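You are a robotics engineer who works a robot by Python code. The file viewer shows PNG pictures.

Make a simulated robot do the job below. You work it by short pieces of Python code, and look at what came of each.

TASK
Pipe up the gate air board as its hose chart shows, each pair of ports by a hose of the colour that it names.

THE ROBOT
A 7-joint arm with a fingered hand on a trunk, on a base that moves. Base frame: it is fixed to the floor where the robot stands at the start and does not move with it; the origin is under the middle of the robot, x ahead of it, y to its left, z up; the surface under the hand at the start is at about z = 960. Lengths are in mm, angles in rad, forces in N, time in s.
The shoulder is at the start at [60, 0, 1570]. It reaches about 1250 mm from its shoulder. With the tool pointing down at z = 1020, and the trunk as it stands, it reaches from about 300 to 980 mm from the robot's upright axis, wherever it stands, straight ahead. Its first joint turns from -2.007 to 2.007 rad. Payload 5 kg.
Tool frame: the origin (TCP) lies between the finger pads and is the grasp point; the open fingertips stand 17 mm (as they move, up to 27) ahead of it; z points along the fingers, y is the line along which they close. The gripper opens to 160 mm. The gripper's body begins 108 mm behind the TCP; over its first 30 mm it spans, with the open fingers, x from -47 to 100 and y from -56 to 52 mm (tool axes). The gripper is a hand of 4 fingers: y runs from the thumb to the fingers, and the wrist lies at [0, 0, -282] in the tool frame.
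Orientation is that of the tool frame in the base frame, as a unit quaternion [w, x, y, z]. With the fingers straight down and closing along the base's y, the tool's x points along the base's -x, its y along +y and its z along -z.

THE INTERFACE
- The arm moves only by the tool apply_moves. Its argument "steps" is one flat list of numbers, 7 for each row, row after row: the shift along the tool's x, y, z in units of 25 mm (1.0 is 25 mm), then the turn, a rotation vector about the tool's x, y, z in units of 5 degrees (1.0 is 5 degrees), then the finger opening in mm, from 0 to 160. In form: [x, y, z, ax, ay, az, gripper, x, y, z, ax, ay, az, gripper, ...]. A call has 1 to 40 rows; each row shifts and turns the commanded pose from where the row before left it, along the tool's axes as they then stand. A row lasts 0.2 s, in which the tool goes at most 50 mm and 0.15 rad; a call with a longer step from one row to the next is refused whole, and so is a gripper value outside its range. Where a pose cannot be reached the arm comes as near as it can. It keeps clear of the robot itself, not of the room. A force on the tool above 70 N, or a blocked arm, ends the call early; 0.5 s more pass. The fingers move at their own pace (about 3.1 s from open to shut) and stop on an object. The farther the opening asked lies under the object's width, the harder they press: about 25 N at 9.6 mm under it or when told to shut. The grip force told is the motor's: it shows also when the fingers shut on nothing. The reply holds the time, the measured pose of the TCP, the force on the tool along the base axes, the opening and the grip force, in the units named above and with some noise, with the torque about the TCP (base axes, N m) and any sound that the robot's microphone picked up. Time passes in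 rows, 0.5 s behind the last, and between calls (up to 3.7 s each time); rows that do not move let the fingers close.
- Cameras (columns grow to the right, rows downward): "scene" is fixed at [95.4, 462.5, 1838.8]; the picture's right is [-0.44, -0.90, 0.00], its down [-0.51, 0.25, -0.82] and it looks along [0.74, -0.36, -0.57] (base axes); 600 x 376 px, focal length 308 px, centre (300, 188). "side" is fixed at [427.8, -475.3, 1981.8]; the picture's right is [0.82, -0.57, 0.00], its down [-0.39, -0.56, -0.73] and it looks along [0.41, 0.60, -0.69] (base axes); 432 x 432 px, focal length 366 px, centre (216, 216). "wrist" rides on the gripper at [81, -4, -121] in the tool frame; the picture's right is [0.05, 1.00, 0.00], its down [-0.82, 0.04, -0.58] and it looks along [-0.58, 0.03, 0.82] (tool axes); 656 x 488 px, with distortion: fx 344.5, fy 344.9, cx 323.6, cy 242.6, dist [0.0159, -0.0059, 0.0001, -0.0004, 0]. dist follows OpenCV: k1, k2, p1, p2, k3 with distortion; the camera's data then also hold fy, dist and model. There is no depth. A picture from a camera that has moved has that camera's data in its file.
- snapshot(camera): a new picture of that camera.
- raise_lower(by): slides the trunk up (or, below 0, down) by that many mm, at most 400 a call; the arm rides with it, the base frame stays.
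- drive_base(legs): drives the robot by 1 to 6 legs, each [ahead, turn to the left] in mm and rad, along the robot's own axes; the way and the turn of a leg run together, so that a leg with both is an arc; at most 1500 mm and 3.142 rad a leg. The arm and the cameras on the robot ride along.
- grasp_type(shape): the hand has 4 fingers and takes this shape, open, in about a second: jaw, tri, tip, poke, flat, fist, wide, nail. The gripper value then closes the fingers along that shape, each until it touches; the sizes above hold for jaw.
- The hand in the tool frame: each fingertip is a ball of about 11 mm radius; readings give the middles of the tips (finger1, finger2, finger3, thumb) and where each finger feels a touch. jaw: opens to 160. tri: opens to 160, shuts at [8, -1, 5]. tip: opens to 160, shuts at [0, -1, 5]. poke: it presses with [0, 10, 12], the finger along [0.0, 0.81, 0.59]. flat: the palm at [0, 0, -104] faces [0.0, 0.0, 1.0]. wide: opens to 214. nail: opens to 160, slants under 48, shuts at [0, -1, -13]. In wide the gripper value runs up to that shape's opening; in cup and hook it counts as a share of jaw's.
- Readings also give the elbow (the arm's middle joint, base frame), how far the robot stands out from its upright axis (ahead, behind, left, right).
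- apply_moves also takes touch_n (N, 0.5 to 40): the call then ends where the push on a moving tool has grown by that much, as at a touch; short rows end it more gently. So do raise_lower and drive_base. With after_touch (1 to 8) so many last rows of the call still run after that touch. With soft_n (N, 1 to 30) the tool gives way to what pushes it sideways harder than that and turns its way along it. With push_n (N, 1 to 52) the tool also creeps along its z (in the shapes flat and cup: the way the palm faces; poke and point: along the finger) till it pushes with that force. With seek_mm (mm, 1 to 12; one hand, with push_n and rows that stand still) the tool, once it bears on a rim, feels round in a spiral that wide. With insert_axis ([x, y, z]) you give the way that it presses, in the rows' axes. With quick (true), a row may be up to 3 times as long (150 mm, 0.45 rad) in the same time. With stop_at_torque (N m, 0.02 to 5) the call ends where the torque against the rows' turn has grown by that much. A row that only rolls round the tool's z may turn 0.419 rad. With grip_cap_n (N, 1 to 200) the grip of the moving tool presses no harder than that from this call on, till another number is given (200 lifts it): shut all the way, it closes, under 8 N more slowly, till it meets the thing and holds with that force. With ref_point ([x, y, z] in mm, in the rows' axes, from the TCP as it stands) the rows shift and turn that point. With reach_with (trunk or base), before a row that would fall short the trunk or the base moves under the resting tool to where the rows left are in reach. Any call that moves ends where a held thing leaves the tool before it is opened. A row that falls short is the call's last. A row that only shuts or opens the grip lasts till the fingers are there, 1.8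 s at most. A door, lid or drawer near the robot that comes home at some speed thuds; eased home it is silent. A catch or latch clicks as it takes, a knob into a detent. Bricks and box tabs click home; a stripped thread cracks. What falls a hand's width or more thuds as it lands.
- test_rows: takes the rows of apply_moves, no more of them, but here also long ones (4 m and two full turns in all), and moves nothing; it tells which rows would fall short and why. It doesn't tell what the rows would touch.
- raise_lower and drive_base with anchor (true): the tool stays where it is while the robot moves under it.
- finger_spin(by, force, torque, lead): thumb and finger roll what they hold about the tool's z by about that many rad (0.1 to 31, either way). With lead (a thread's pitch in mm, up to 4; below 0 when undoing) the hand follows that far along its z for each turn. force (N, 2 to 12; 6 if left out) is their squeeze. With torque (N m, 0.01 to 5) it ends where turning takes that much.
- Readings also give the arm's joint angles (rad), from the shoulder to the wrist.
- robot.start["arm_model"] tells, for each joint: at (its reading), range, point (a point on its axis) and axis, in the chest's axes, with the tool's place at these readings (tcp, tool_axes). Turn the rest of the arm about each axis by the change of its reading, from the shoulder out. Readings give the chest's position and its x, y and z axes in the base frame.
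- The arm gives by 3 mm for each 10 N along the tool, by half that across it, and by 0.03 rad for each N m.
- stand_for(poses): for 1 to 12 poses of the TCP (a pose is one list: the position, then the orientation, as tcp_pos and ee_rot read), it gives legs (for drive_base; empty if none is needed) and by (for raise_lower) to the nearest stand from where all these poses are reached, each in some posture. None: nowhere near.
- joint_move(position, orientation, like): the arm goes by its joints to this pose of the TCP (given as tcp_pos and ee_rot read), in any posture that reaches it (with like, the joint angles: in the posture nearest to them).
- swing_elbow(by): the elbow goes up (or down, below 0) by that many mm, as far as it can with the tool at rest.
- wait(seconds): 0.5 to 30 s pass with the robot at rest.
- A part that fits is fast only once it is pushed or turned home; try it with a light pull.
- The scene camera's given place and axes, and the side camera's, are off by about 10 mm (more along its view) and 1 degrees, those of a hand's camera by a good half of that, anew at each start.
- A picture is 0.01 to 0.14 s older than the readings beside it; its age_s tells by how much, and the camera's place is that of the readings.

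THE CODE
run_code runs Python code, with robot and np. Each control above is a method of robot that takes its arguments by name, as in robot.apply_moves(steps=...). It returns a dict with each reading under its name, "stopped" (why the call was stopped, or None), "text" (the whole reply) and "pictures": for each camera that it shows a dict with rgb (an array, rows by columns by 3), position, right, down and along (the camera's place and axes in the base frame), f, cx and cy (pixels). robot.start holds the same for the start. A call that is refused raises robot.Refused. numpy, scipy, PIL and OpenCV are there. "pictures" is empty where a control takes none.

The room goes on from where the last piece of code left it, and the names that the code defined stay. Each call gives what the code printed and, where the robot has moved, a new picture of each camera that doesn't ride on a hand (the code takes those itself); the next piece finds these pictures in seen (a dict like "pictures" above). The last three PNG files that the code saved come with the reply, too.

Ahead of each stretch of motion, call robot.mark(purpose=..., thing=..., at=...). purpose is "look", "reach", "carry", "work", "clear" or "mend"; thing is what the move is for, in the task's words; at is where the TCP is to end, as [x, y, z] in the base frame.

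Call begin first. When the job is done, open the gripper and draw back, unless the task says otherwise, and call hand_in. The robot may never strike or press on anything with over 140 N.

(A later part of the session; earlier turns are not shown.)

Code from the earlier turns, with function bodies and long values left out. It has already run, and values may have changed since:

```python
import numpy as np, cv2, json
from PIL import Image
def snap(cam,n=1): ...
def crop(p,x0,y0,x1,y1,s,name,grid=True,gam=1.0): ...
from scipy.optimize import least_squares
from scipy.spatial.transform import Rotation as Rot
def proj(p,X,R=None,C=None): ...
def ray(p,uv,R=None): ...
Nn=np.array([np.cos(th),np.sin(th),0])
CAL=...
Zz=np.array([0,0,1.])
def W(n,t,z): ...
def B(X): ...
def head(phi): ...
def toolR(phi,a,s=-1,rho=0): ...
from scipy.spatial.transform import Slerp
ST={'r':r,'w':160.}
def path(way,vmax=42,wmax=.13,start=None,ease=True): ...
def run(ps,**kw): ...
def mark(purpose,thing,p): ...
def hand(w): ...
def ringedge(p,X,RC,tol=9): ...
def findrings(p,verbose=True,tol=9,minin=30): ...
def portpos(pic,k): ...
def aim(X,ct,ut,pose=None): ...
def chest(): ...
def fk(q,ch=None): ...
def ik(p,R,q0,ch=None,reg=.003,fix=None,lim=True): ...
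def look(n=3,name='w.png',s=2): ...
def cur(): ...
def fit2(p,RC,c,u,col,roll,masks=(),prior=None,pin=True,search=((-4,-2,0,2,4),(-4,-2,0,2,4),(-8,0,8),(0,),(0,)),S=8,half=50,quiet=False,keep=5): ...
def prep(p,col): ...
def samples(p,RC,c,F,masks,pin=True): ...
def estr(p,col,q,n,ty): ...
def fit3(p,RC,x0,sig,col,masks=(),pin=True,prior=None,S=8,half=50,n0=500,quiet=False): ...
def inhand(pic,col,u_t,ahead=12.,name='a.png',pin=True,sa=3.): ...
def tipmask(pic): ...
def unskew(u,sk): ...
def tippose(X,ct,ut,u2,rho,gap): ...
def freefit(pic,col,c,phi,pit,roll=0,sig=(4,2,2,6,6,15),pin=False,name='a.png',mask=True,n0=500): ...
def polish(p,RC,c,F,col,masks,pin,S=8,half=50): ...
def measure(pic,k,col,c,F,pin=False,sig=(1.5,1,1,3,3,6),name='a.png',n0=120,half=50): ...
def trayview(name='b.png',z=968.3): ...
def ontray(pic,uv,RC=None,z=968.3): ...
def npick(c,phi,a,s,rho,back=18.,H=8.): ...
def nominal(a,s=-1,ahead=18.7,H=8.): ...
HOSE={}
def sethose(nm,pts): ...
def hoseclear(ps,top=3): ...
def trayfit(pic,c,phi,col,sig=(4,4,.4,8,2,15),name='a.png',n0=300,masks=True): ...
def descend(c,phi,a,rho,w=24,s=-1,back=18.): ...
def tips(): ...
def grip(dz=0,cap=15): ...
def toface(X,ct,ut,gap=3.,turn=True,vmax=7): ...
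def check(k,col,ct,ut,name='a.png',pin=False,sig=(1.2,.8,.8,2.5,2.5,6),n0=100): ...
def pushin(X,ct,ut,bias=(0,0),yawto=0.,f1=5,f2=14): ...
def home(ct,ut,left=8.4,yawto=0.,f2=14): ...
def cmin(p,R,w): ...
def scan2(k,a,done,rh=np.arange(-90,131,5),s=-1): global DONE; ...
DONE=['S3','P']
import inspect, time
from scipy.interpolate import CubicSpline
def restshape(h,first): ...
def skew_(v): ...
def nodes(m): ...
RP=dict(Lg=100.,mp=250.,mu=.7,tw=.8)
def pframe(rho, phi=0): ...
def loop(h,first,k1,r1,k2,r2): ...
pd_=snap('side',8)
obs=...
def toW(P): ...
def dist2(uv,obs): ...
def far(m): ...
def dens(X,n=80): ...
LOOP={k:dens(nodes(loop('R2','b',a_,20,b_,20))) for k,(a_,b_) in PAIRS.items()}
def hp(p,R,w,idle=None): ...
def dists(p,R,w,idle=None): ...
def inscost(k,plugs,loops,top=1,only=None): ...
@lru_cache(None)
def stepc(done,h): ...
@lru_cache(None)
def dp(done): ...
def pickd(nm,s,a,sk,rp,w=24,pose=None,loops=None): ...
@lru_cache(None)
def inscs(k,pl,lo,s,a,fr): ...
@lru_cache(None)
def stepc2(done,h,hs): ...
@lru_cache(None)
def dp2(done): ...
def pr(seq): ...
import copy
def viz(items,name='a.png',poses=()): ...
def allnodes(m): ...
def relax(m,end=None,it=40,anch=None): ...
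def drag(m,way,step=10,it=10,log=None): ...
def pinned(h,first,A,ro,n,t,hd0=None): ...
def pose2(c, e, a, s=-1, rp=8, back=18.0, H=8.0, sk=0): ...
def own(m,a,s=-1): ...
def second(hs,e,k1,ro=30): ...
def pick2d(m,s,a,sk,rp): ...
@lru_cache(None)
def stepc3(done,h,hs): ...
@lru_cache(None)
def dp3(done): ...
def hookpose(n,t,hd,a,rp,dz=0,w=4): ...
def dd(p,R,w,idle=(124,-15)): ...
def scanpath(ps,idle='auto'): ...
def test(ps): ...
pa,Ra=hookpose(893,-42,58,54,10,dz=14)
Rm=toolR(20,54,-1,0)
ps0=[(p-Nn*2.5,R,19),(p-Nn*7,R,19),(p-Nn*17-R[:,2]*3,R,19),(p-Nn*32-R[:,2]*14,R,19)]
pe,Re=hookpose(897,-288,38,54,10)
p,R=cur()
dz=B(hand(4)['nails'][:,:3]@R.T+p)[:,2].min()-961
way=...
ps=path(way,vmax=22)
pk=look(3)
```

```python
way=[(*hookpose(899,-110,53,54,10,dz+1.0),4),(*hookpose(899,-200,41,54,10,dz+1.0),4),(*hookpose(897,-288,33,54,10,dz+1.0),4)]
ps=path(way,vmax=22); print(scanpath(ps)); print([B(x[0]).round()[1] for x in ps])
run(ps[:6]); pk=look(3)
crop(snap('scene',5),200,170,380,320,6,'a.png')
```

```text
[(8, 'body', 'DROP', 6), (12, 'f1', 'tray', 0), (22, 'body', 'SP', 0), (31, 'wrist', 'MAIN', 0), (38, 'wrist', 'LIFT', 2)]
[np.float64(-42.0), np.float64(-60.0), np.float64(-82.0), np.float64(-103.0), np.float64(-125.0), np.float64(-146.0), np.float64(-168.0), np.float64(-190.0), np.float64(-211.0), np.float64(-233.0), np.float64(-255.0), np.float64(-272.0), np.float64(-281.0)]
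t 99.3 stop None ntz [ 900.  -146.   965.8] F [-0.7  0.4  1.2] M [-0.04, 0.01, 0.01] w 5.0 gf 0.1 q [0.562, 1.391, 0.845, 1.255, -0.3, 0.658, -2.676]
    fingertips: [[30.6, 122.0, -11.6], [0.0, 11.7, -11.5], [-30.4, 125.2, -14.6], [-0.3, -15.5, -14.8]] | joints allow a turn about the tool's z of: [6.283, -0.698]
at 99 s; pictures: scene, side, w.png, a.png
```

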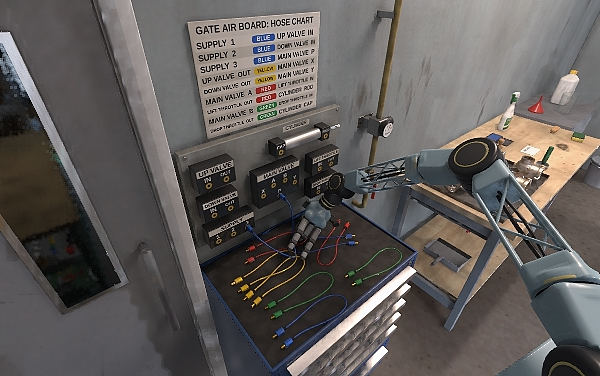

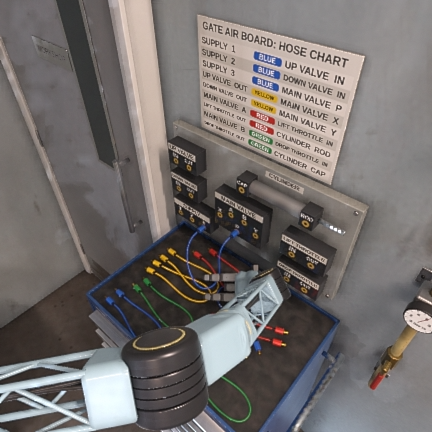

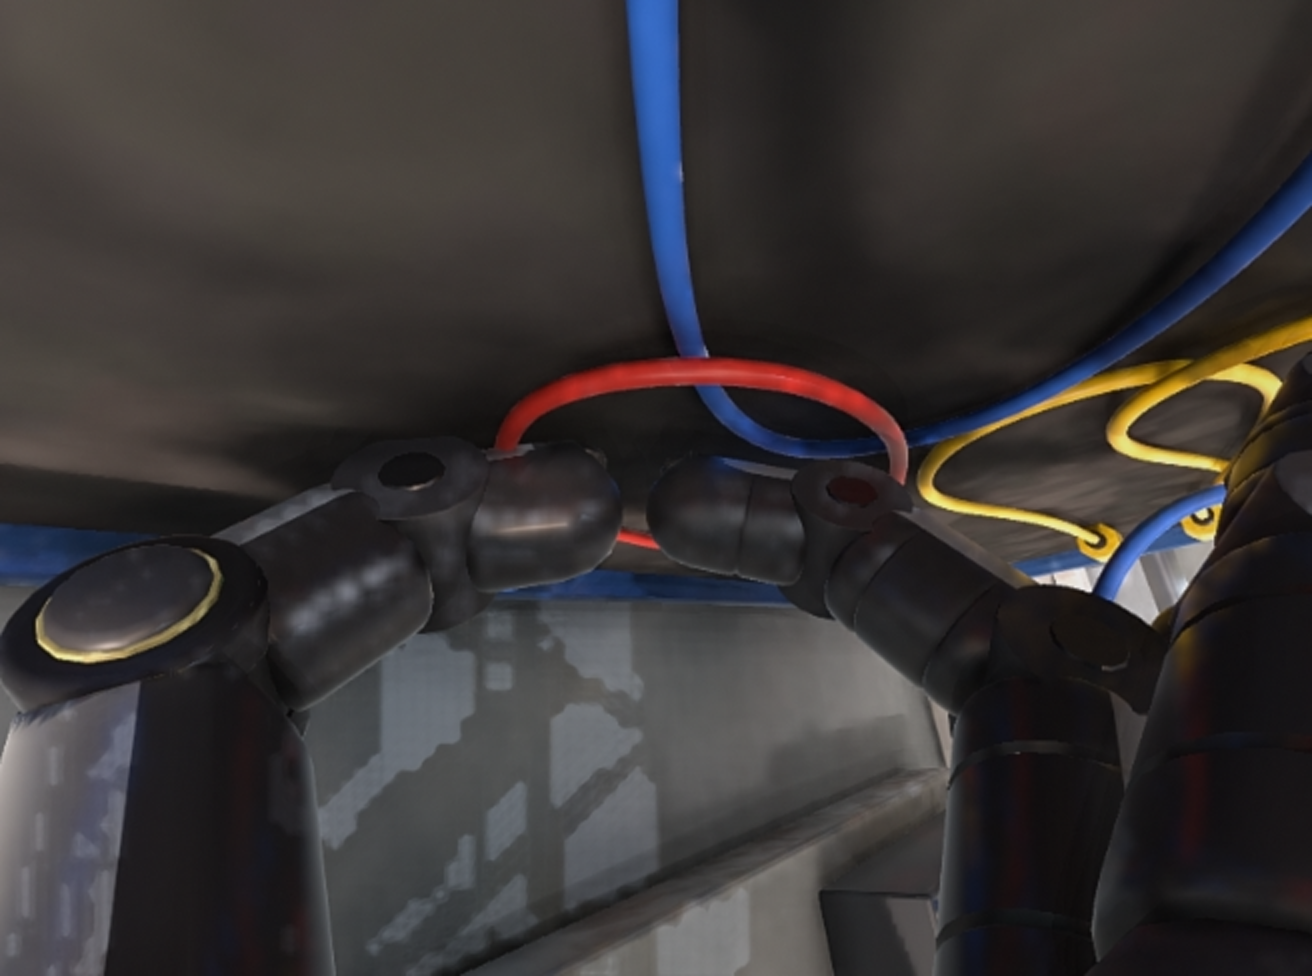

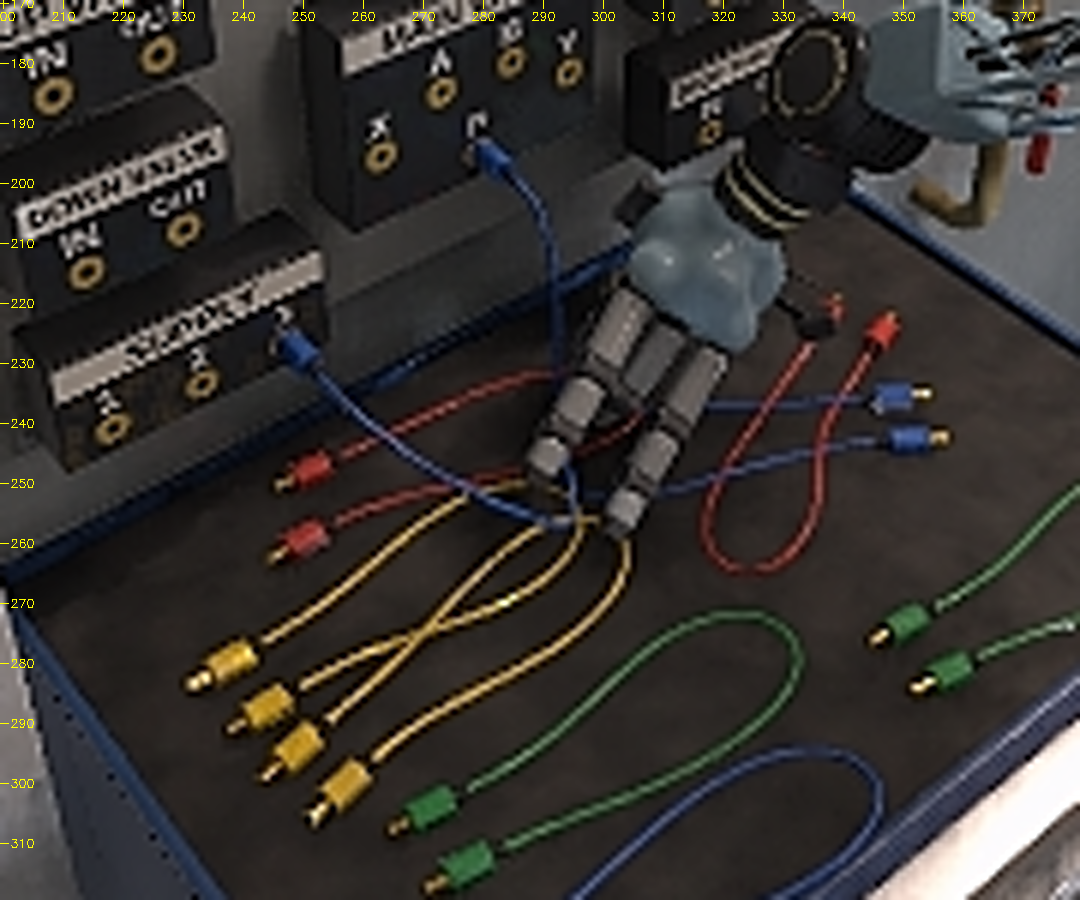

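```python
pc=snap('scene',3)
def onT(cam,uv,z=968.2): 
    RC=CAL[cam]; d=ray(pc if cam=='scene' else pd_,uv,RC[0]); return B(RC[1]+d*(z-RC[1][2])/d[2]).round(1)
print(onT('scene',(251,247.3)),onT('scene',(250.5,259.2)))
run(ps[6:]); pk=look(3)
crop(snap('scene',5),200,170,380,320,6,'a.png'); trayview('b.png')
```

```text
[953.3  28.3 968.2] [904.3  61.5 968.2]
t 101.2 stop None ntz [ 898.2 -281.2  968.6] F [-0.1  0.3  0.6] M [0.0, 0.03, 0.0] w 4.1 gf 0.1 q [0.677, 1.396, 0.824, 1.203, -0.267, 0.625, -2.608]
    fingertips: [[30.6, 122.0, -11.6], [0.0, 11.7, -11.5], [-30.4, 125.2, -14.6], [0.4, -15.0, -12.9]] | joints allow a turn about the tool's z of: [6.283, -0.698]
at 103 s; pictures: scene, side, w.png, a.png, b.png
```

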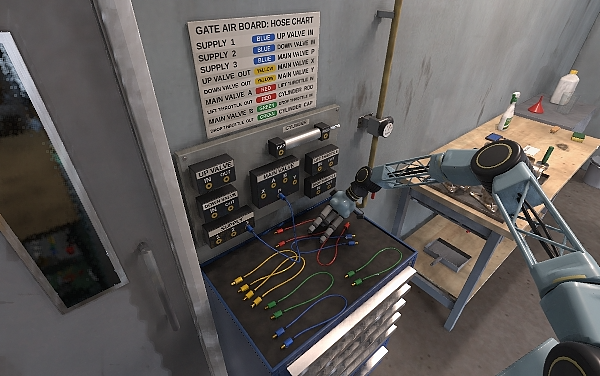

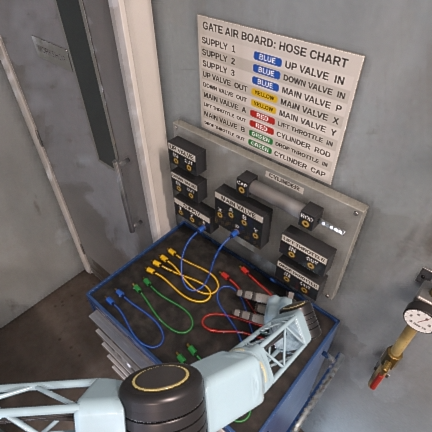

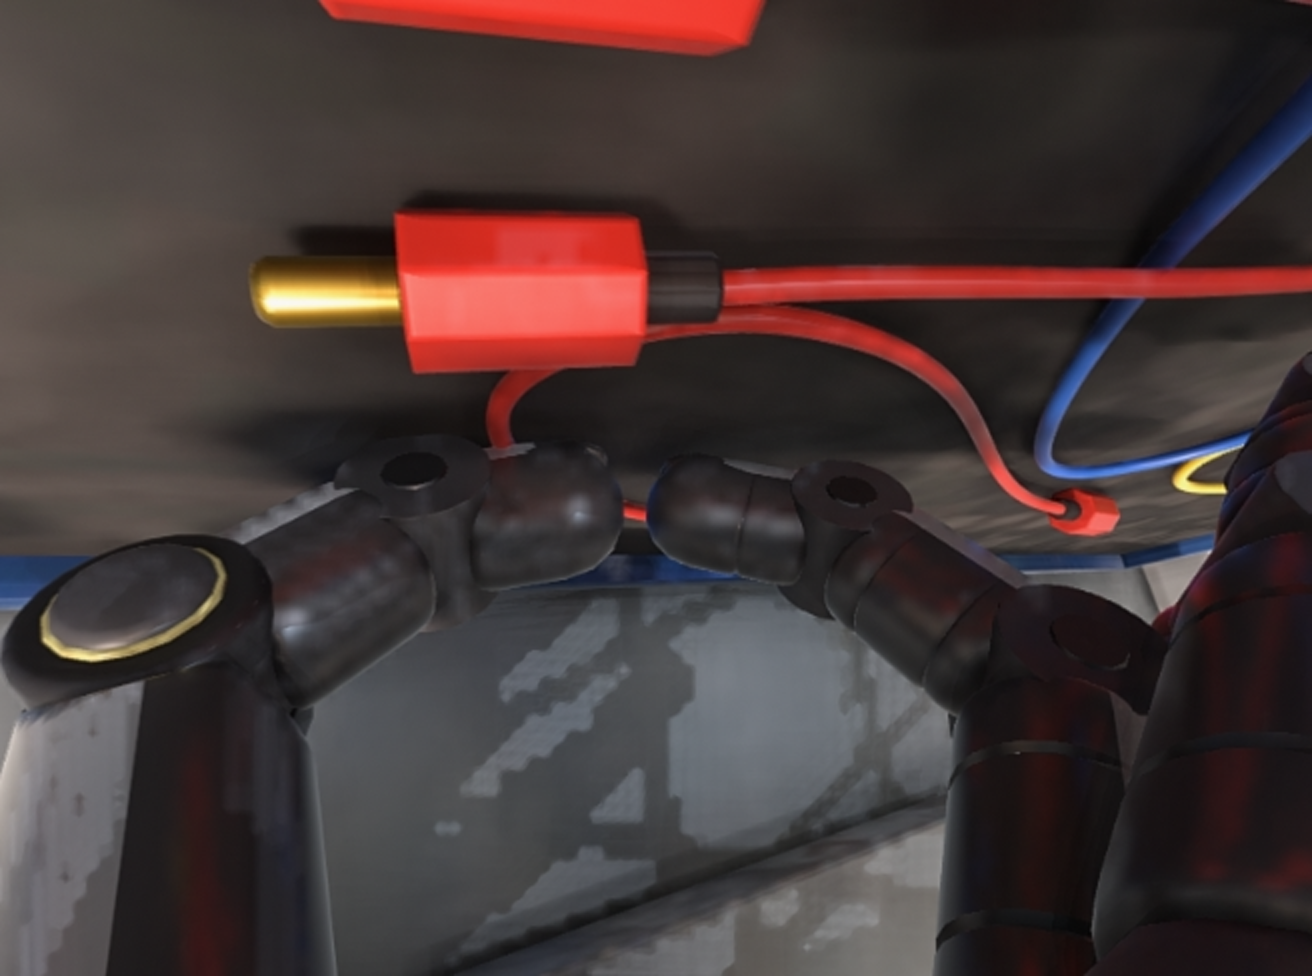

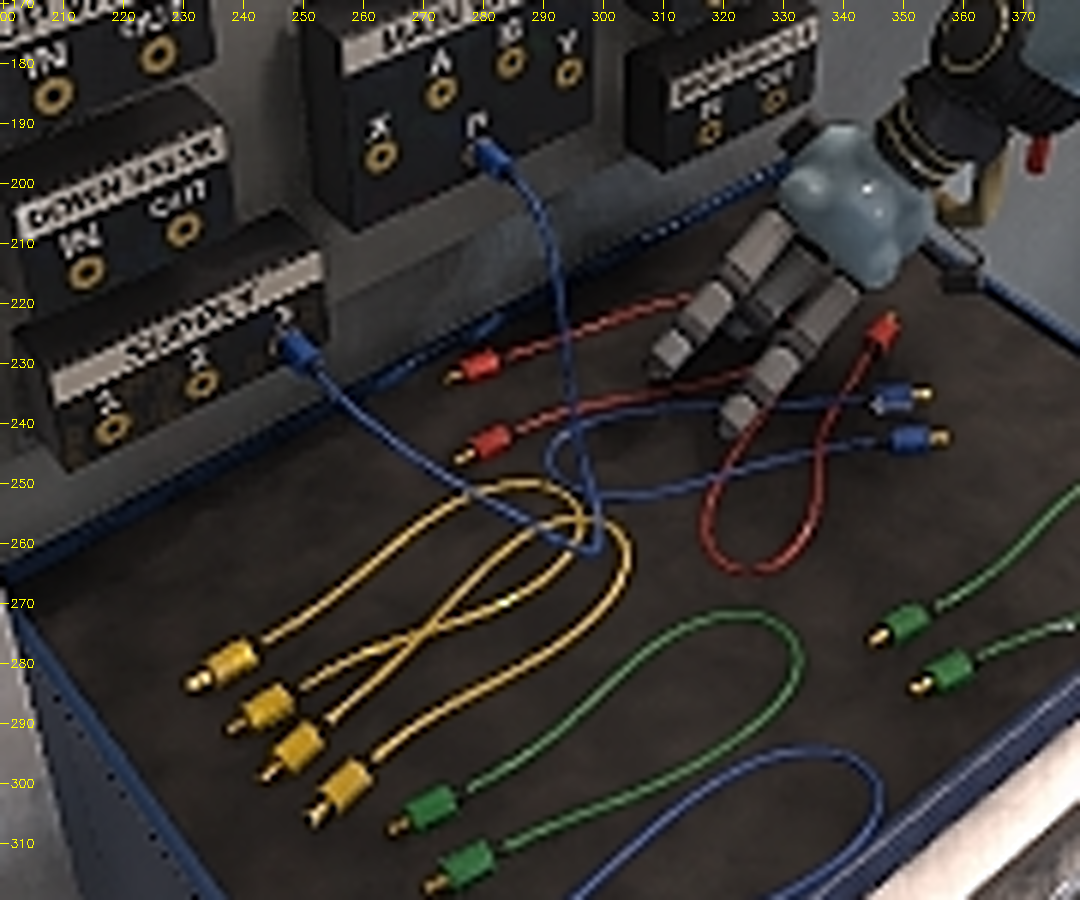

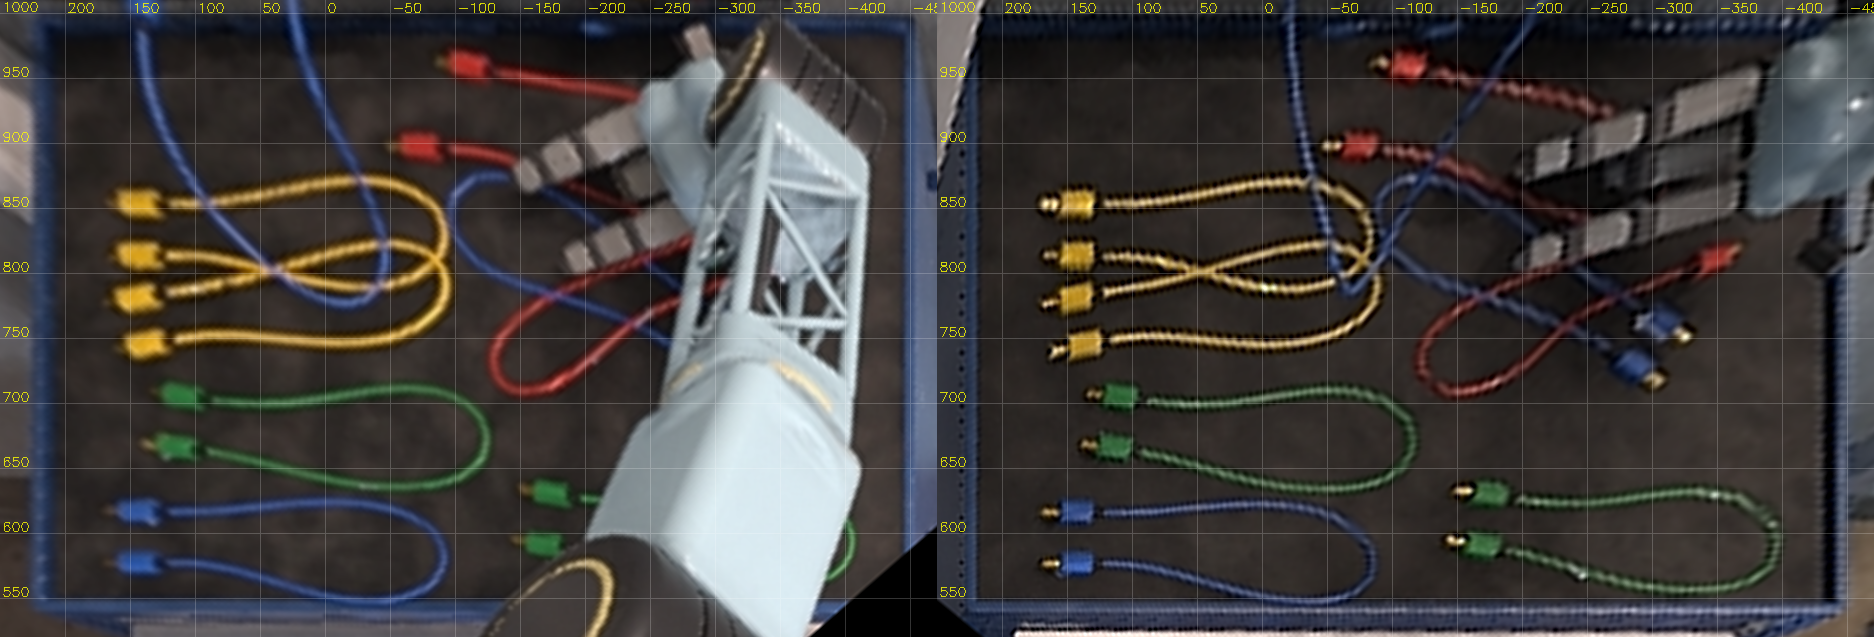

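```python
pc=snap('scene',8); pd_=snap('side',8)
def fitloop(X0,views,fixed=2):
    # X0: first guess of the nodes (ntz); views: (picture, camera, pixels on the hose)
    K=11; s0=np.linspace(0,len(X0)-1,K); C0=CubicSpline(np.arange(len(X0)),X0)(s0)
    def cv_(x): C=C0.copy(); C[1:-1]+=x.reshape(-1,3); return CubicSpline(s0,C)(np.linspace(0,len(X0)-1,240))
    def res(x):
        X=cv_(x); r=[]
        for p,RC,o in views:
            U=proj(p,toW(X),*RC); d=np.linalg.norm(o[:,None]-U[None],axis=2); i=np.clip(d.argmin(1),1,238); t=U[i+1]-U[i-1]; t/=np.linalg.norm(t,axis=1)[:,None]+1e-9; e=o-U[i]; r.append((e[:,0]*t[:,1]-e[:,1]*t[:,0])/.4)
        D=np.vstack([np.zeros(3),x.reshape(-1,3),np.zeros(3)]); return np.r_[np.concatenate(r),np.diff(D,2,axis=0).ravel()/8,x/40]
    so=least_squares(res,np.zeros(3*(K-2)),diff_step=None,x_scale=5); X=cv_(so.x); print('rms px',(np.sqrt(np.mean(so.fun[:sum(len(v[2]) for v in views)]**2))*.4).round(2),'length',np.linalg.norm(np.diff(X,axis=0),axis=1).sum().round()); return X[::3]
osc=np.array([(325,380),(400,447),(480,495),(560,540),(593,552),(600,520),(585,460),(570,400),(563,300),(545,215),(515,178)])/6+[200,170]-.5
osd=np.vstack([obs,[(188,240),(195,232.5)]])
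Xs=fitloop(nodes(loop('B2','b','S3',70,'P',-48)),[(pc,CAL['scene'],osc),(pd_,CAL['side'],osd)])
print(Xs[::6].round()); print(LOOP['SP'][::6].round())
def overlay(Xl,name='a.png',poses=()):
    out=[]
    for cam,box,s in(('scene',(170,120,420,340),3.5),('side',(90,140,340,360),3.5)):
        p=snap(cam,4); im=crop(p,*box,s,None)
        for X in Xl: cv2.polylines(im,[((proj(p,toW(X),*CAL[cam])-box[:2]+.5)*s).astype(np.int32)],False,(255,255,255),1)
        out.append(im)
    Image.fromarray(np.hstack(out)).save(name)
overlay([Xs])
c1,ph1=trayfit(pk,W(898,-74,968.2),90,'red',name='b.png')
```

```text
rms px 0.18 length 513.0
[[ 915.   47. 1104.]
 [ 873.   47. 1104.]
 [ 834.   41. 1096.]
 [ 801.   27. 1084.]
 [ 775.    8. 1068.]
 [ 757.  -13. 1044.]
 [ 754.  -38. 1017.]
 [ 771.  -61. 1008.]
 [ 800.  -73. 1029.]
 [ 818.  -76. 1065.]
 [ 829.  -79. 1106.]
 [ 841.  -85. 1144.]
 [ 865.  -91. 1169.]
 [ 902.  -93. 1177.]]
[[ 915.   47. 1104.]
 [ 875.   45. 1102.]
 [ 839.   38. 1094.]
 [ 804.   26. 1082.]
 [ 774.    9. 1067.]
 [ 748.  -12. 1050.]
 [ 730.  -42. 1036.]
 [ 736.  -78. 1042.]
 [ 758.  -95. 1067.]
 [ 782.  -97. 1096.]
 [ 808.  -95. 1123.]
 [ 837.  -92. 1148.]
 [ 870.  -92. 1167.]
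 [ 907.  -93. 1176.]]
Traceback (most recent call last):
  File "code42", line 60, in fit3
    X=x0+rng.normal(size=(n0,6))*sig*.8; X[0]=x0; sc=np.array([score(x,2.5) for x in X]); out=[]
                                                               ~~~~~^^^^^^^
  File "code42", line 40, in score
    s=np.arange(-rg,rg+.1,.5); e=estr(p,col,q[:,None]+n[:,None]*s[None,:,None],n[:,None],ty[:,None]).max(1)
                                 ~~~~^^^^^^^^^^^^^^^^^^^^^^^^^^^^^^^^^^^^^^^^^^^^^^^^^^^^^^^^^^^^^^^
  File "code42", line 27, in estr
    Gd,sc,br=prep(p,col); sh=q.shape[:-1]; x=q[...,0].ravel();y=q[...,1].ravel(); nx=np.broadcast_to(n[...,0],sh).ravel();ny=np.broadcast_to(n[...,1],sh).ravel(); t=np.broadcast_to(ty,sh).ravel()
             ~~~~^^^^^^^
  File "code42", line 6, in prep
    sc={'R':R_-(G_+B_)/2-4,'G':(G_-(R_+B_)/2)*1.5,'B':B_-R_,'Y':(R_+G_)/2-B_-4}[col]; br=R_*.6+G_*.4-B_-3
       ~~~~~~~~~~~~~~~~~~~~~~~~~~~~~~~~~~~~~~~~~~~~~~~~~~~~~~~~~~~~~~~~~~~~~~~~^^^^^
KeyError: 'red'
at 103 s; pictures: a.png
```

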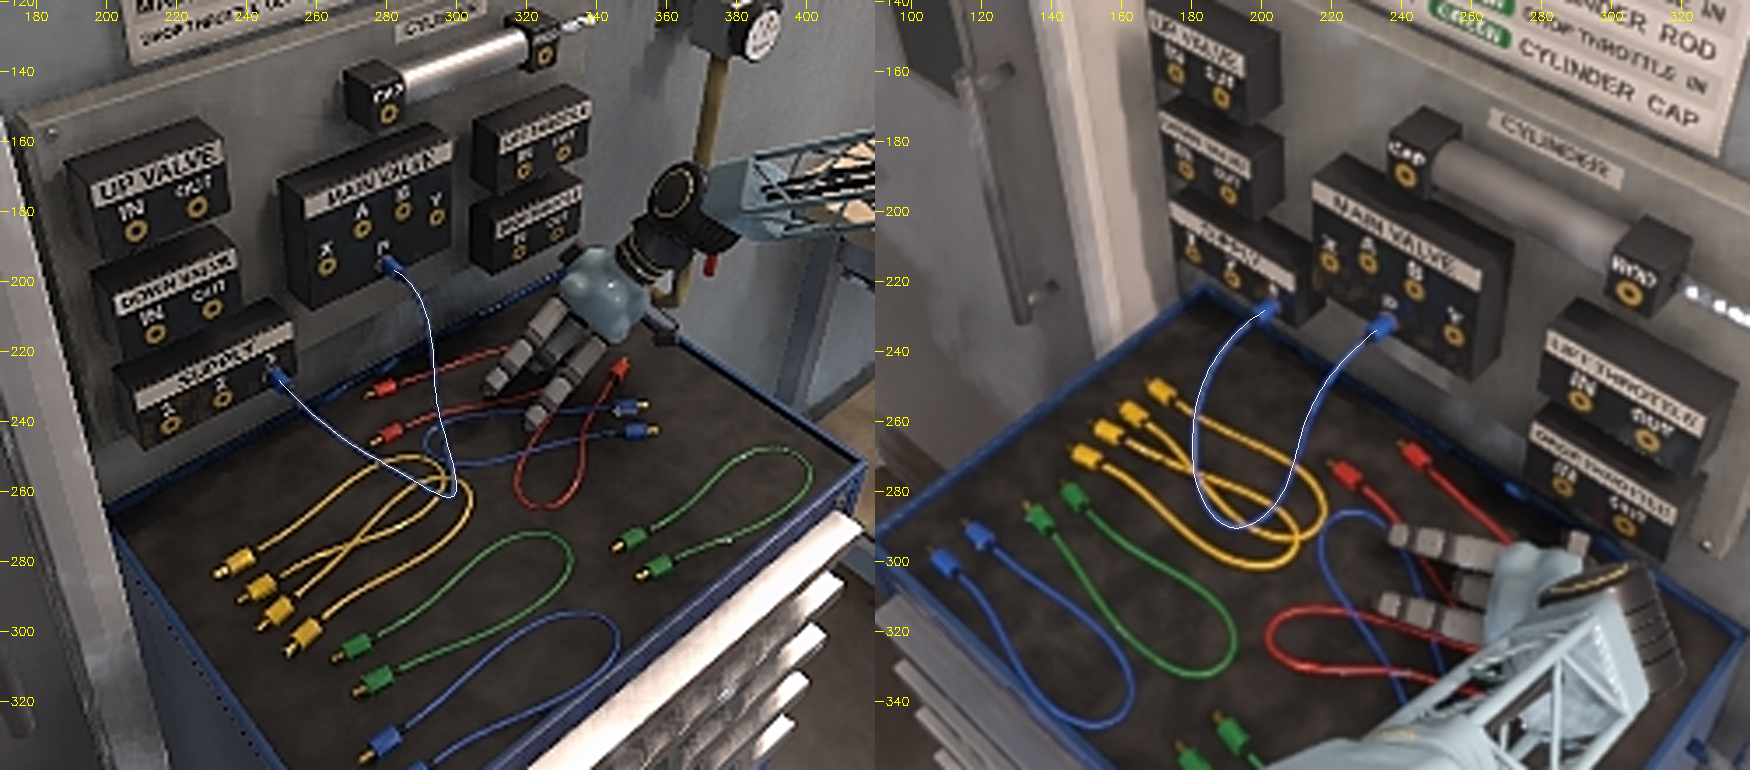

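```python
LOOP['SP']=Xs; HOSE['SP']=Xs
def err3(X,Y): D=np.linalg.norm(dens(X,160)[:,None]-Y[None],axis=2); return np.sqrt((D.min(0)**2).mean())
o=[]; t0=time.time()
for first in 'b':
  for Lg in(100,112,125):
    RP['Lg']=Lg
    for tw in(.8,.25):
      RP['tw']=tw
      for r1 in(-100,-20,70,150):
        for r2 in(-130,-48,30,110):
            o.append((round(err3(nodes(loop('B2',first,'S3',r1,'P',r2)),Xs),1),first,Lg,tw,r1,r2))
o.sort(); print(o[:12],time.time()-t0); print([x for x in o if x[4:]==(70,-48)])
RP.update(Lg=115,tw=.8)
c1,ph1=trayfit(pk,W(898,-74,968.2),90,'R',name='b.png')
```

```text
[(np.float64(7.7), 'b', 125, 0.8, 70, 110), (np.float64(7.9), 'b', 112, 0.8, 70, 110), (np.float64(8.2), 'b', 112, 0.25, 150, 110), (np.float64(8.9), 'b', 112, 0.25, 70, 110), (np.float64(9.1), 'b', 125, 0.8, -20, 110), (np.float64(9.7), 'b', 112, 0.8, 150, 30), (np.float64(10.8), 'b', 125, 0.25, 150, 110), (np.float64(10.9), 'b', 112, 0.8, 70, 30), (np.float64(11.4), 'b', 112, 0.25, 150, 30), (np.float64(11.7), 'b', 125, 0.25, 70, 110), (np.float64(12.3), 'b', 112, 0.8, -20, 110), (np.float64(12.7), 'b', 112, 0.8, 150, 110)] 8.090733051300049
[(np.float64(18.6), 'b', 112, 0.25, 70, -48), (np.float64(19.1), 'b', 112, 0.8, 70, -48), (np.float64(21.5), 'b', 100, 0.8, 70, -48), (np.float64(21.9), 'b', 100, 0.25, 70, -48), (np.float64(26.7), 'b', 125, 0.25, 70, -48), (np.float64(28.6), 'b', 125, 0.8, 70, -48)]
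plug [897.2 -76.5 968.3] phi,pitch,roll [88.3  1.3 -2.1] score 0.67 n 99 med 0.24 sd [0.1 1.2 0.2 0.3 0.2 0.6]
at 103 s; pictures: b.png
```

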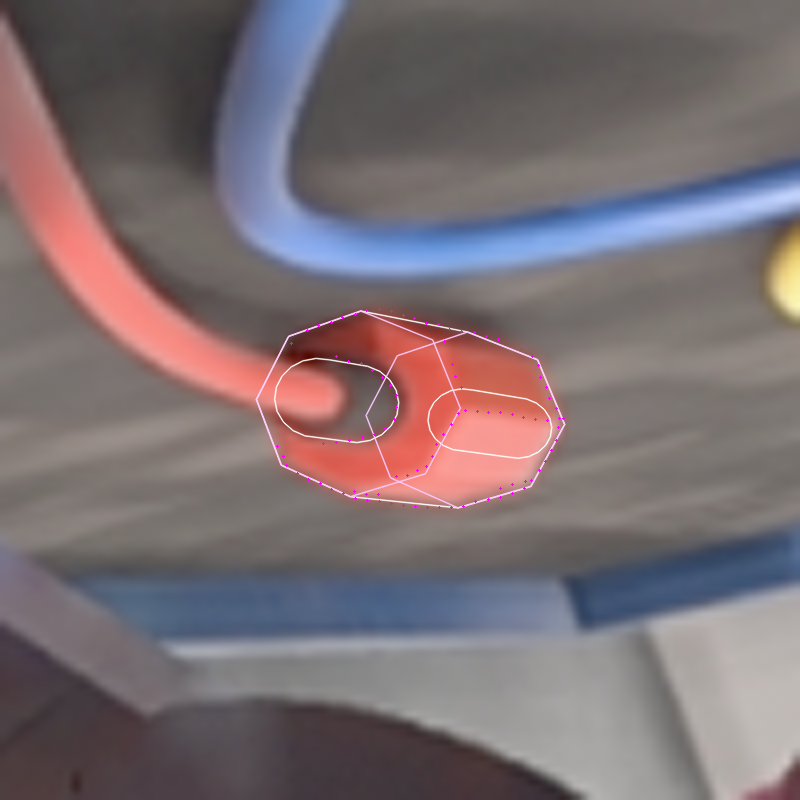

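```python
RP.update(Lg=118,tw=.8)
for a,rp in((56,8),(50,10),(45,12)):
    for hd in(70,76,82,88):
        p,R=npick(c1,hd,a,-1,rp); print('R1b',a,hd,dd(p,R,24),dd(p,R,10,None)[1])
for a,rp in((56,8),(50,10),(45,12)):
    for hd in(40,46,52,58):
        p,R=npick(W(960,-112,968.2),hd,a,-1,rp); print('R1a',a,hd,dd(p,R,24))
```

```text
R1b 56 70 ([(3, 'wrist', 'LIFT'), (8, 'f1', 'tray')], [(-2, 'f3', 'SP')]) [(3, 'f3', 'SP')]
R1b 56 76 ([(-14, 'wrist', 'LIFT'), (-5, 'wrist', 'DROP')], [(-6, 'f3', 'SP')]) [(3, 'f3', 'SP')]
R1b 56 82 ([(-32, 'wrist', 'LIFT'), (-19, 'wrist', 'DROP')], [(-9, 'f3', 'SP')]) [(2, 'f3', 'SP')]
R1b 56 88 ([(-50, 'wrist', 'LIFT'), (-28, 'wrist', 'DROP')], [(-10, 'f3', 'SP')]) [(1, 'f3', 'SP')]
R1b 50 70 ([(8, 'wrist', 'DROP'), (9, 'wrist', 'LIFT')], [(-5, 'f3', 'SP')]) [(3, 'f3', 'SP')]
R1b 50 76 ([(-11, 'wrist', 'DROP'), (-10, 'wrist', 'LIFT')], [(-9, 'f3', 'SP')]) [(1, 'f3', 'SP')]
R1b 50 82 ([(-29, 'wrist', 'DROP'), (-28, 'wrist', 'LIFT')], [(-12, 'f3', 'SP')]) [(0, 'f3', 'SP')]
R1b 50 88 ([(-47, 'wrist', 'DROP'), (-39, 'wrist', 'LIFT')], [(-7, 'f3', 'SP')]) [(0, 'f3', 'SP')]
R1b 45 70 ([(9, 'wrist', 'DROP'), (12, 'f1', 'tray')], [(-7, 'f3', 'SP')]) [(1, 'f3', 'SP')]
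R1b 45 76 ([(-13, 'wrist', 'DROP'), (-1, 'wrist', 'LIFT')], [(-9, 'f3', 'SP')]) [(1, 'f3', 'SP')]
R1b 45 82 ([(-35, 'wrist', 'DROP'), (-16, 'wrist', 'LIFT')], [(-12, 'f3', 'SP')]) [(-1, 'f3', 'SP')]
R1b 45 88 ([(-55, 'wrist', 'DROP'), (-22, 'wrist', 'LIFT')], [(-5, 'f3', 'SP')]) [(-1, 'f3', 'SP')]
R1a 56 40 ([(5, 'body', 'board'), (6, 'th', 'rimB')], [(46, 'f1', 'SP')])
R1a 56 46 ([(-3, 'body', 'board'), (-3, 'th', 'wall')], [(46, 'f1', 'SP')])
R1a 56 52 ([(-12, 'wrist', 'DROP'), (-11, 'th', 'wall')], [(45, 'f1', 'SP')])
R1a 56 58 ([(-26, 'wrist', 'DROP'), (-25, 'wrist', 'LIFT')], [(43, 'f1', 'SP')])
R1a 50 40 ([(5, 'th', 'rimB'), (9, 'th', 'wall')], [(47, 'f1', 'SP')])
R1a 50 46 ([(0, 'th', 'rimB'), (0, 'th', 'wall')], [(47, 'f1', 'SP')])
R1a 50 52 ([(-9, 'th', 'wall'), (-6, 'body', 'board')], [(45, 'f1', 'SP')])
R1a 50 58 ([(-20, 'wrist', 'DROP'), (-17, 'th', 'wall')], [(42, 'f1', 'SP')])
R1a 45 40 ([(5, 'th', 'rimB'), (11, 'th', 'wall')], [(47, 'f1', 'SP')])
R1a 45 46 ([(0, 'th', 'rimB'), (1, 'th', 'wall')], [(47, 'f1', 'SP')])
R1a 45 52 ([(-8, 'th', 'wall'), (-5, 'th', 'rimB')], [(44, 'f1', 'SP')])
R1a 45 58 ([(-16, 'th', 'wall'), (-16, 'wrist', 'DROP')], [(40, 'f1', 'SP')])
at 103 s; pictures: none, as the robot has not moved
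```

```python
def traymodel(h,first,pa,pb):
    m=restshape(h,first); T=pframe(0,pa[2])@m['R'][0].T; m['R']=T@m['R']; m['x0']=np.array([pa[0],pa[1],968.2]); relaxp(m,np.array([pb[0],pb[1],968.]),30); return m
m0=traymodel('R1','b',(897,-76,88),(960,-112)); print(far(m0))
it_=[(nodes(m0),(255,80,80))]
for ro in(45,90):
  for via in ([(870,-130,1020),(840,-300,1180)],[(850,-130,1020),(740,-330,1200),(800,-380,1250)],[(850,-130,1020),(690,-330,1200),(760,-400,1260)]):
    m=copy.deepcopy(m0); wy=[(v,pframe(ro*(i+1)/(len(via)+.3),60*(1-(i+1)/len(via)))) for i,v in enumerate(via)]
    drag(m,wy+[((875,-343,1213),pframe(ro)),((915,-343,1213),pframe(ro))],step=14,it=8); print(ro,via[-1],far(m),own(m,50)); it_.append((nodes(m),(80,255,80) if ro==45 else (80,255,255)))
viz(it_+[(Xs,(80,120,255))])
print(scan2('LO',54,DONE))
```

```text
(array([ 960., -112.,  968.]), 71, 3)
45 (840, -300, 1180) (array([ 917., -206.,  969.]), 57, -6) (-44, np.str_('wrist'))
45 (800, -380, 1250) (array([ 843., -250.,  969.]), 79, -10) (-19, np.str_('wrist'))
45 (760, -400, 1260) (array([ 804., -283.,  970.]), 99, -13) (-11, np.str_('wrist'))
90 (840, -300, 1180) (array([ 916., -178.,  969.]), 60, -5) (-50, np.str_('wrist'))
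90 (800, -380, 1250) (array([ 846., -236.,  969.]), 76, -7) (-30, np.str_('wrist'))
90 (760, -400, 1260) (array([ 790., -272.,  969.]), 105, -8) (-17, np.str_('wrist'))
('direct', [(45, 130)], '2stage', [(-25, 20), (35, 130)])
at 103 s; pictures: a.png
```

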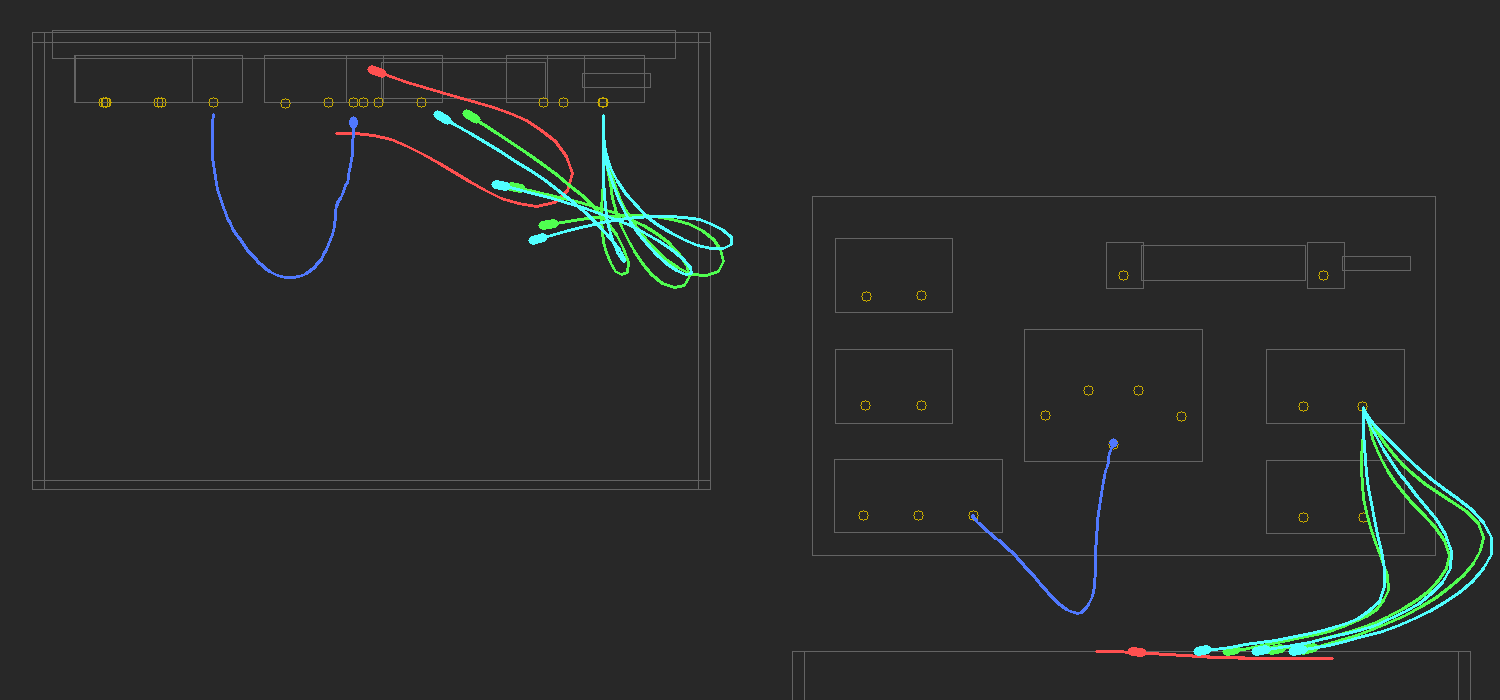

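```python
def relaxonly(m): return far(m),own(m,50)
P_=[[((885,-115,1005),pframe(0,68)),((870,-170,1100),pframe(10,40)),((875,-260,1190),pframe(35,10))],
    [((885,-115,1005),pframe(0,68)),((870,-150,1080),pframe(20,20)),((875,-250,1170),pframe(45,0))],
    [((885,-115,1005),pframe(0,68)),((865,-230,1060),pframe(0,45)),((875,-330,1150),pframe(25,10))],
    [((885,-115,1005),pframe(0,68)),((880,-170,1040),pframe(0,10)),((880,-290,1120),pframe(25,-10))]]
for mp,mu in((220,.8),(400,.9)):
  RP.update(mp=mp,mu=mu)
  for i,wy in enumerate(P_):
    m=copy.deepcopy(m0); lg=[]; drag(m,wy+[((880,-343,1213),pframe(45)),((915,-343,1213),pframe(45))],step=14,it=12,log=lg); print(mp,i,relaxonly(m),[x[-1][:2].round().tolist() for x in lg[::7]])
RP.update(mp=220,mu=.8)
```

```text
220 0 ((array([ 931., -175.,  969.]), 58, -5), (-49, np.str_('wrist'))) [[960.0, -112.0], [961.0, -113.0], [961.0, -113.0], [958.0, -117.0], [930.0, -173.0]]
220 1 ((array([ 946., -185.,  969.]), 52, -5), (-53, np.str_('wrist'))) [[960.0, -112.0], [961.0, -113.0], [962.0, -114.0], [962.0, -115.0], [945.0, -182.0]]
220 2 ((array([ 936., -156.,  969.]), 59, -5), (-32, np.str_('wrist'))) [[960.0, -112.0], [960.0, -115.0], [948.0, -133.0], [939.0, -150.0], [935.0, -154.0]]
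220 3 ((array([ 942., -195.,  969.]), 52, -5), (-54, np.str_('wrist'))) [[960.0, -112.0], [961.0, -113.0], [961.0, -113.0], [958.0, -118.0], [953.0, -125.0], [941.0, -195.0]]
400 0 ((array([ 937., -157.,  968.]), 58, -3), (-39, np.str_('wrist'))) [[960.0, -112.0], [961.0, -112.0], [961.0, -113.0], [959.0, -113.0], [936.0, -155.0]]
400 1 ((array([ 941., -182.,  968.]), 53, -3), (-56, np.str_('wrist'))) [[960.0, -112.0], [961.0, -112.0], [961.0, -113.0], [961.0, -113.0], [940.0, -180.0]]
400 2 ((array([ 949., -134.,  968.]), 58, -4), (-15, np.str_('wrist'))) [[960.0, -112.0], [961.0, -113.0], [959.0, -116.0], [957.0, -119.0], [948.0, -132.0]]
400 3 ((array([ 941., -162.,  968.]), 56, -3), (-42, np.str_('wrist'))) [[960.0, -112.0], [961.0, -112.0], [961.0, -113.0], [961.0, -114.0], [960.0, -115.0], [941.0, -161.0]]
at 103 s; pictures: none, as the robot has not moved
```

```python
def skc(c,ph,hd,k=10): return c-head(ph)*k+head(hd)*k
HD,AA,RPk=71,54,7
pg,Rg=npick(skc(c1,ph1,HD),HD,AA,-1,RPk)
p,R=cur()
way=[(p+W(-3,14,24),R,10),(W(872,-190,1000),toolR(52,54,-1,8),20),(pg+Zz*20,Rg,24)]
ps=path(way,vmax=34,wmax=.12)
if test(ps):
    mark('reach','red hose plug',pg); run(ps); pk=look(3); c1,ph1=trayfit(pk,c1,ph1,'R')
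```

```text
9 rows [(-14, 'f3', 'SP', 7), (4, 'wrist', 'LIFT', 8), (13, 'wrist', 'DROP', 8), (25, 'f1', 'tray', 0), (29, 'body', 'MAIN', 6)] 
  every row is in reach
fingertips at the last pose, as now bent (base frame): [[764.0, 110.0, 992.0], [877.0, 124.0, 996.0], [770.0, 156.0, 1029.0], [904.0, 120.0, 994.0]]
t 104.9 stop None ntz [894.2 -84.6 985.4] F [ 0.7 -0.4  0.4] M [0.01, 0.0, -0.03] w 23.1 gf 0.0 q [0.478, 1.442, 0.932, 1.127, -0.394, 0.93, -2.934]
    fingertips: [[30.6, 122.0, -11.6], [-0.2, 22.3, -11.9], [-30.4, 125.2, -14.6], [0.2, -23.5, -13.8]] | joints allow a turn about the tool's z of: [6.283, -0.175]
plug [896.5 -74.7 967.4] phi,pitch,roll [87.1 -1.5  1.7] score 0.71 n 160 med 0.29 sd [0.  0.3 0.1 0.1 0.2 0.3]
at 105 s; pictures: scene, side, w.png, a.png
```

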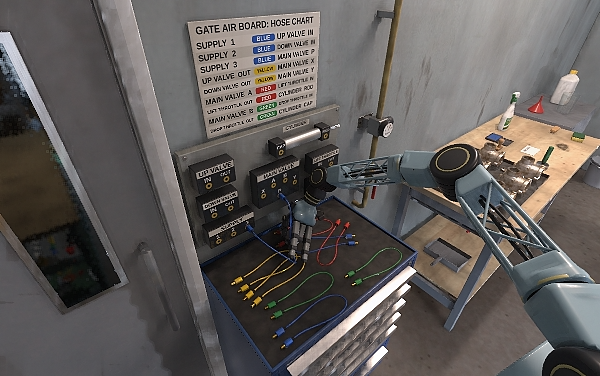

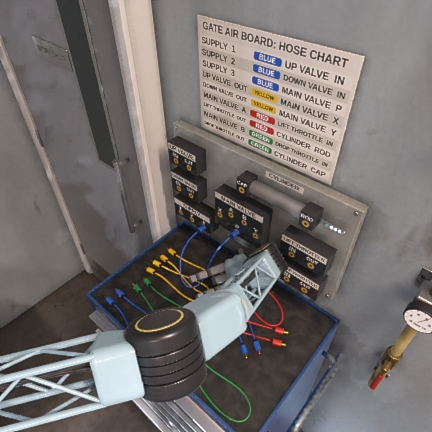

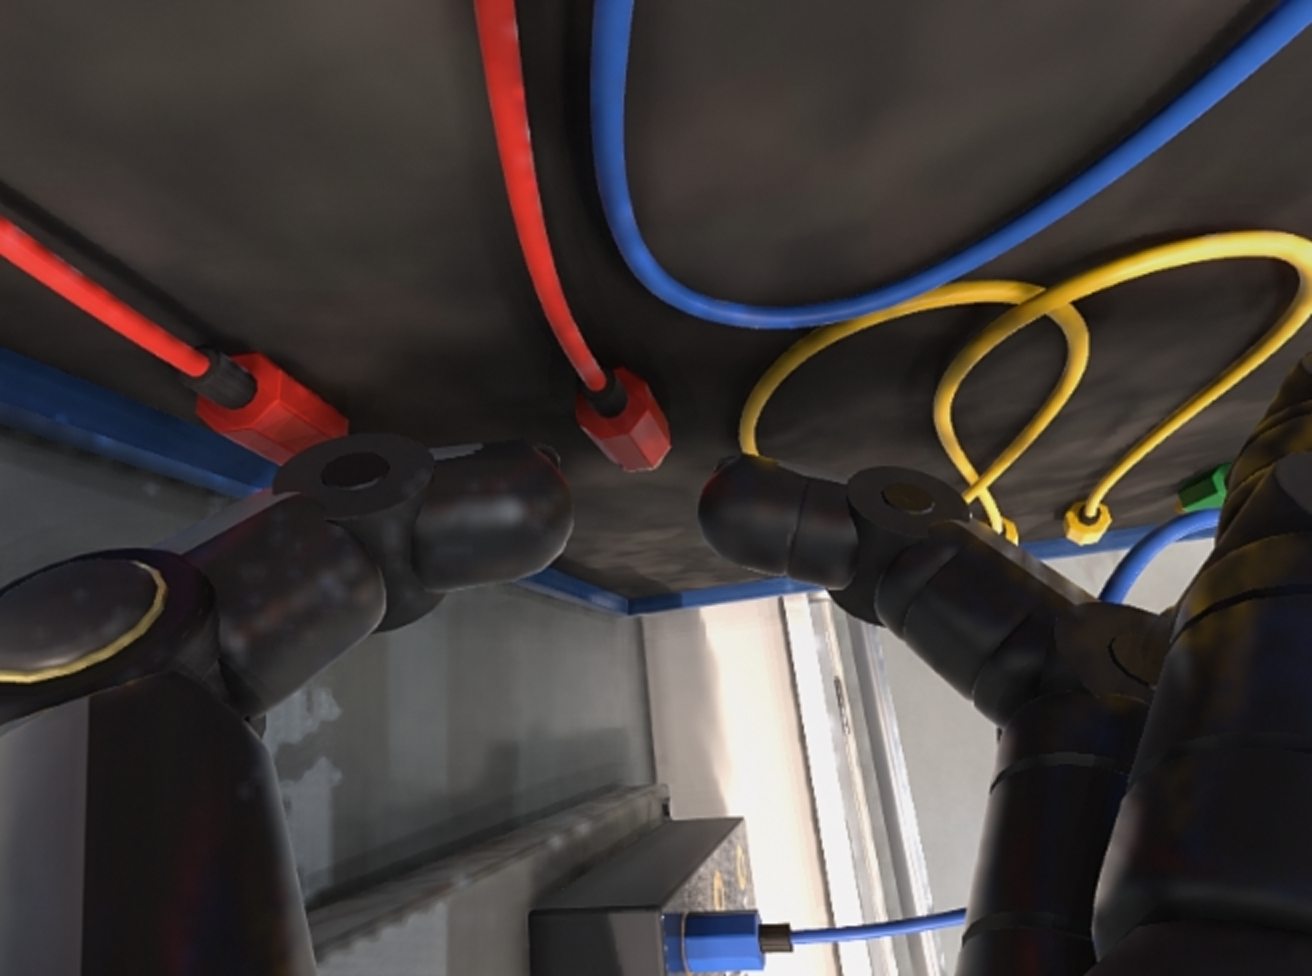

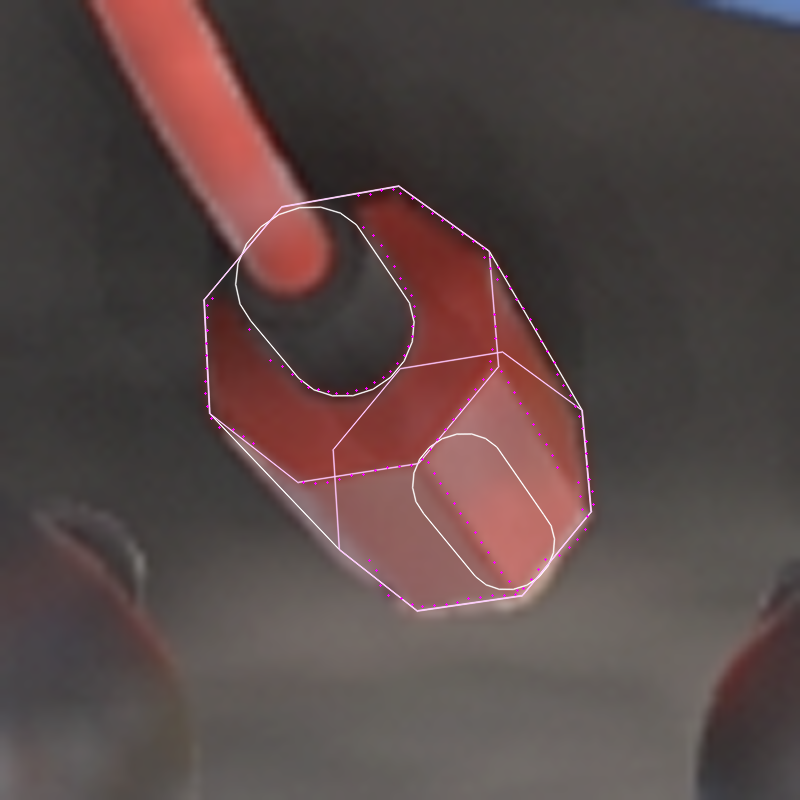

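```python
descend(skc(c1,ph1,HD),HD,AA,RPk)
if ST['r']['stopped']:
    p,R=cur(); run([(p+Zz*.3,R,0)]*2,grip_cap_n=15)
    pk=look(4); c_t,u_t=nominal(AA); ct,ut=inhand(pk,'R',u_t,18.7,pin=False)
```

```text
t 107.2 stop stopped in row 9: the force on the tool changed by as much as was asked; the commanded pose now lies on the row's line, as far along as the tool got ntz [894.7 -86.4 964.4] F [ 0.7 -0.9  1.1] M [-0.02, -0.02, 0.01] w 23.5 gf 0.1 q [0.485, 1.484, 0.97, 1.108, -0.456, 0.939, -2.913]
    fingertips: [[30.4, 123.6, -14.7], [-0.2, 22.3, -11.9], [-30.4, 125.2, -14.6], [0.2, -23.5, -13.8]] | touch: [-, -, -, [8.4, -25.6, -2.2]] | joints allow a turn about the tool's z of: [6.283, -0.175] | stopped in row 9: the force on the tool changed by as much as was asked; the commanded pose now lies on the row's line, as far along as the tool got
tips [[767.2, -77.5, 973.7], [872.7, -85.9, 976.8], [786.0, -31.6, 1009.0], [915.3, -102.2, 972.5]]
t 109.2 stop None ntz [892.7 -85.5 966.9] F [-2.  -0.6  5. ] M [-0.11, 0.59, 0.05] w 5.1 gf 14.4 q [0.478, 1.484, 0.969, 1.096, -0.45, 0.96, -2.908]
    fingertips: [[30.4, 116.2, -7.0], [-0.6, 13.2, -11.1], [-30.1, 105.0, 0.4], [-0.2, -18.3, -13.3]] | touch: [-, [-4.0, 6.7, -0.6], -, [-5.8, -10.3, -0.5]] | joints allow a turn about the tool's z of: [6.283, -0.175]
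plug [897.8 -72.3 967.5] phi,pitch,roll [86.3  0.6  2.9] score 0.61 n 73 med 0.25 sd [0.1 0.6 0.2 0.4 0.4 1. ]
in tool: c [-11.    1.3   7.8] a -52.9 skew 15.2 roll 5.1 | ahead,below,side [20.8  9.7  0.2] tip [-31.3   8.2  23.2]
at 110 s; pictures: scene, side, w.png, a.png
```

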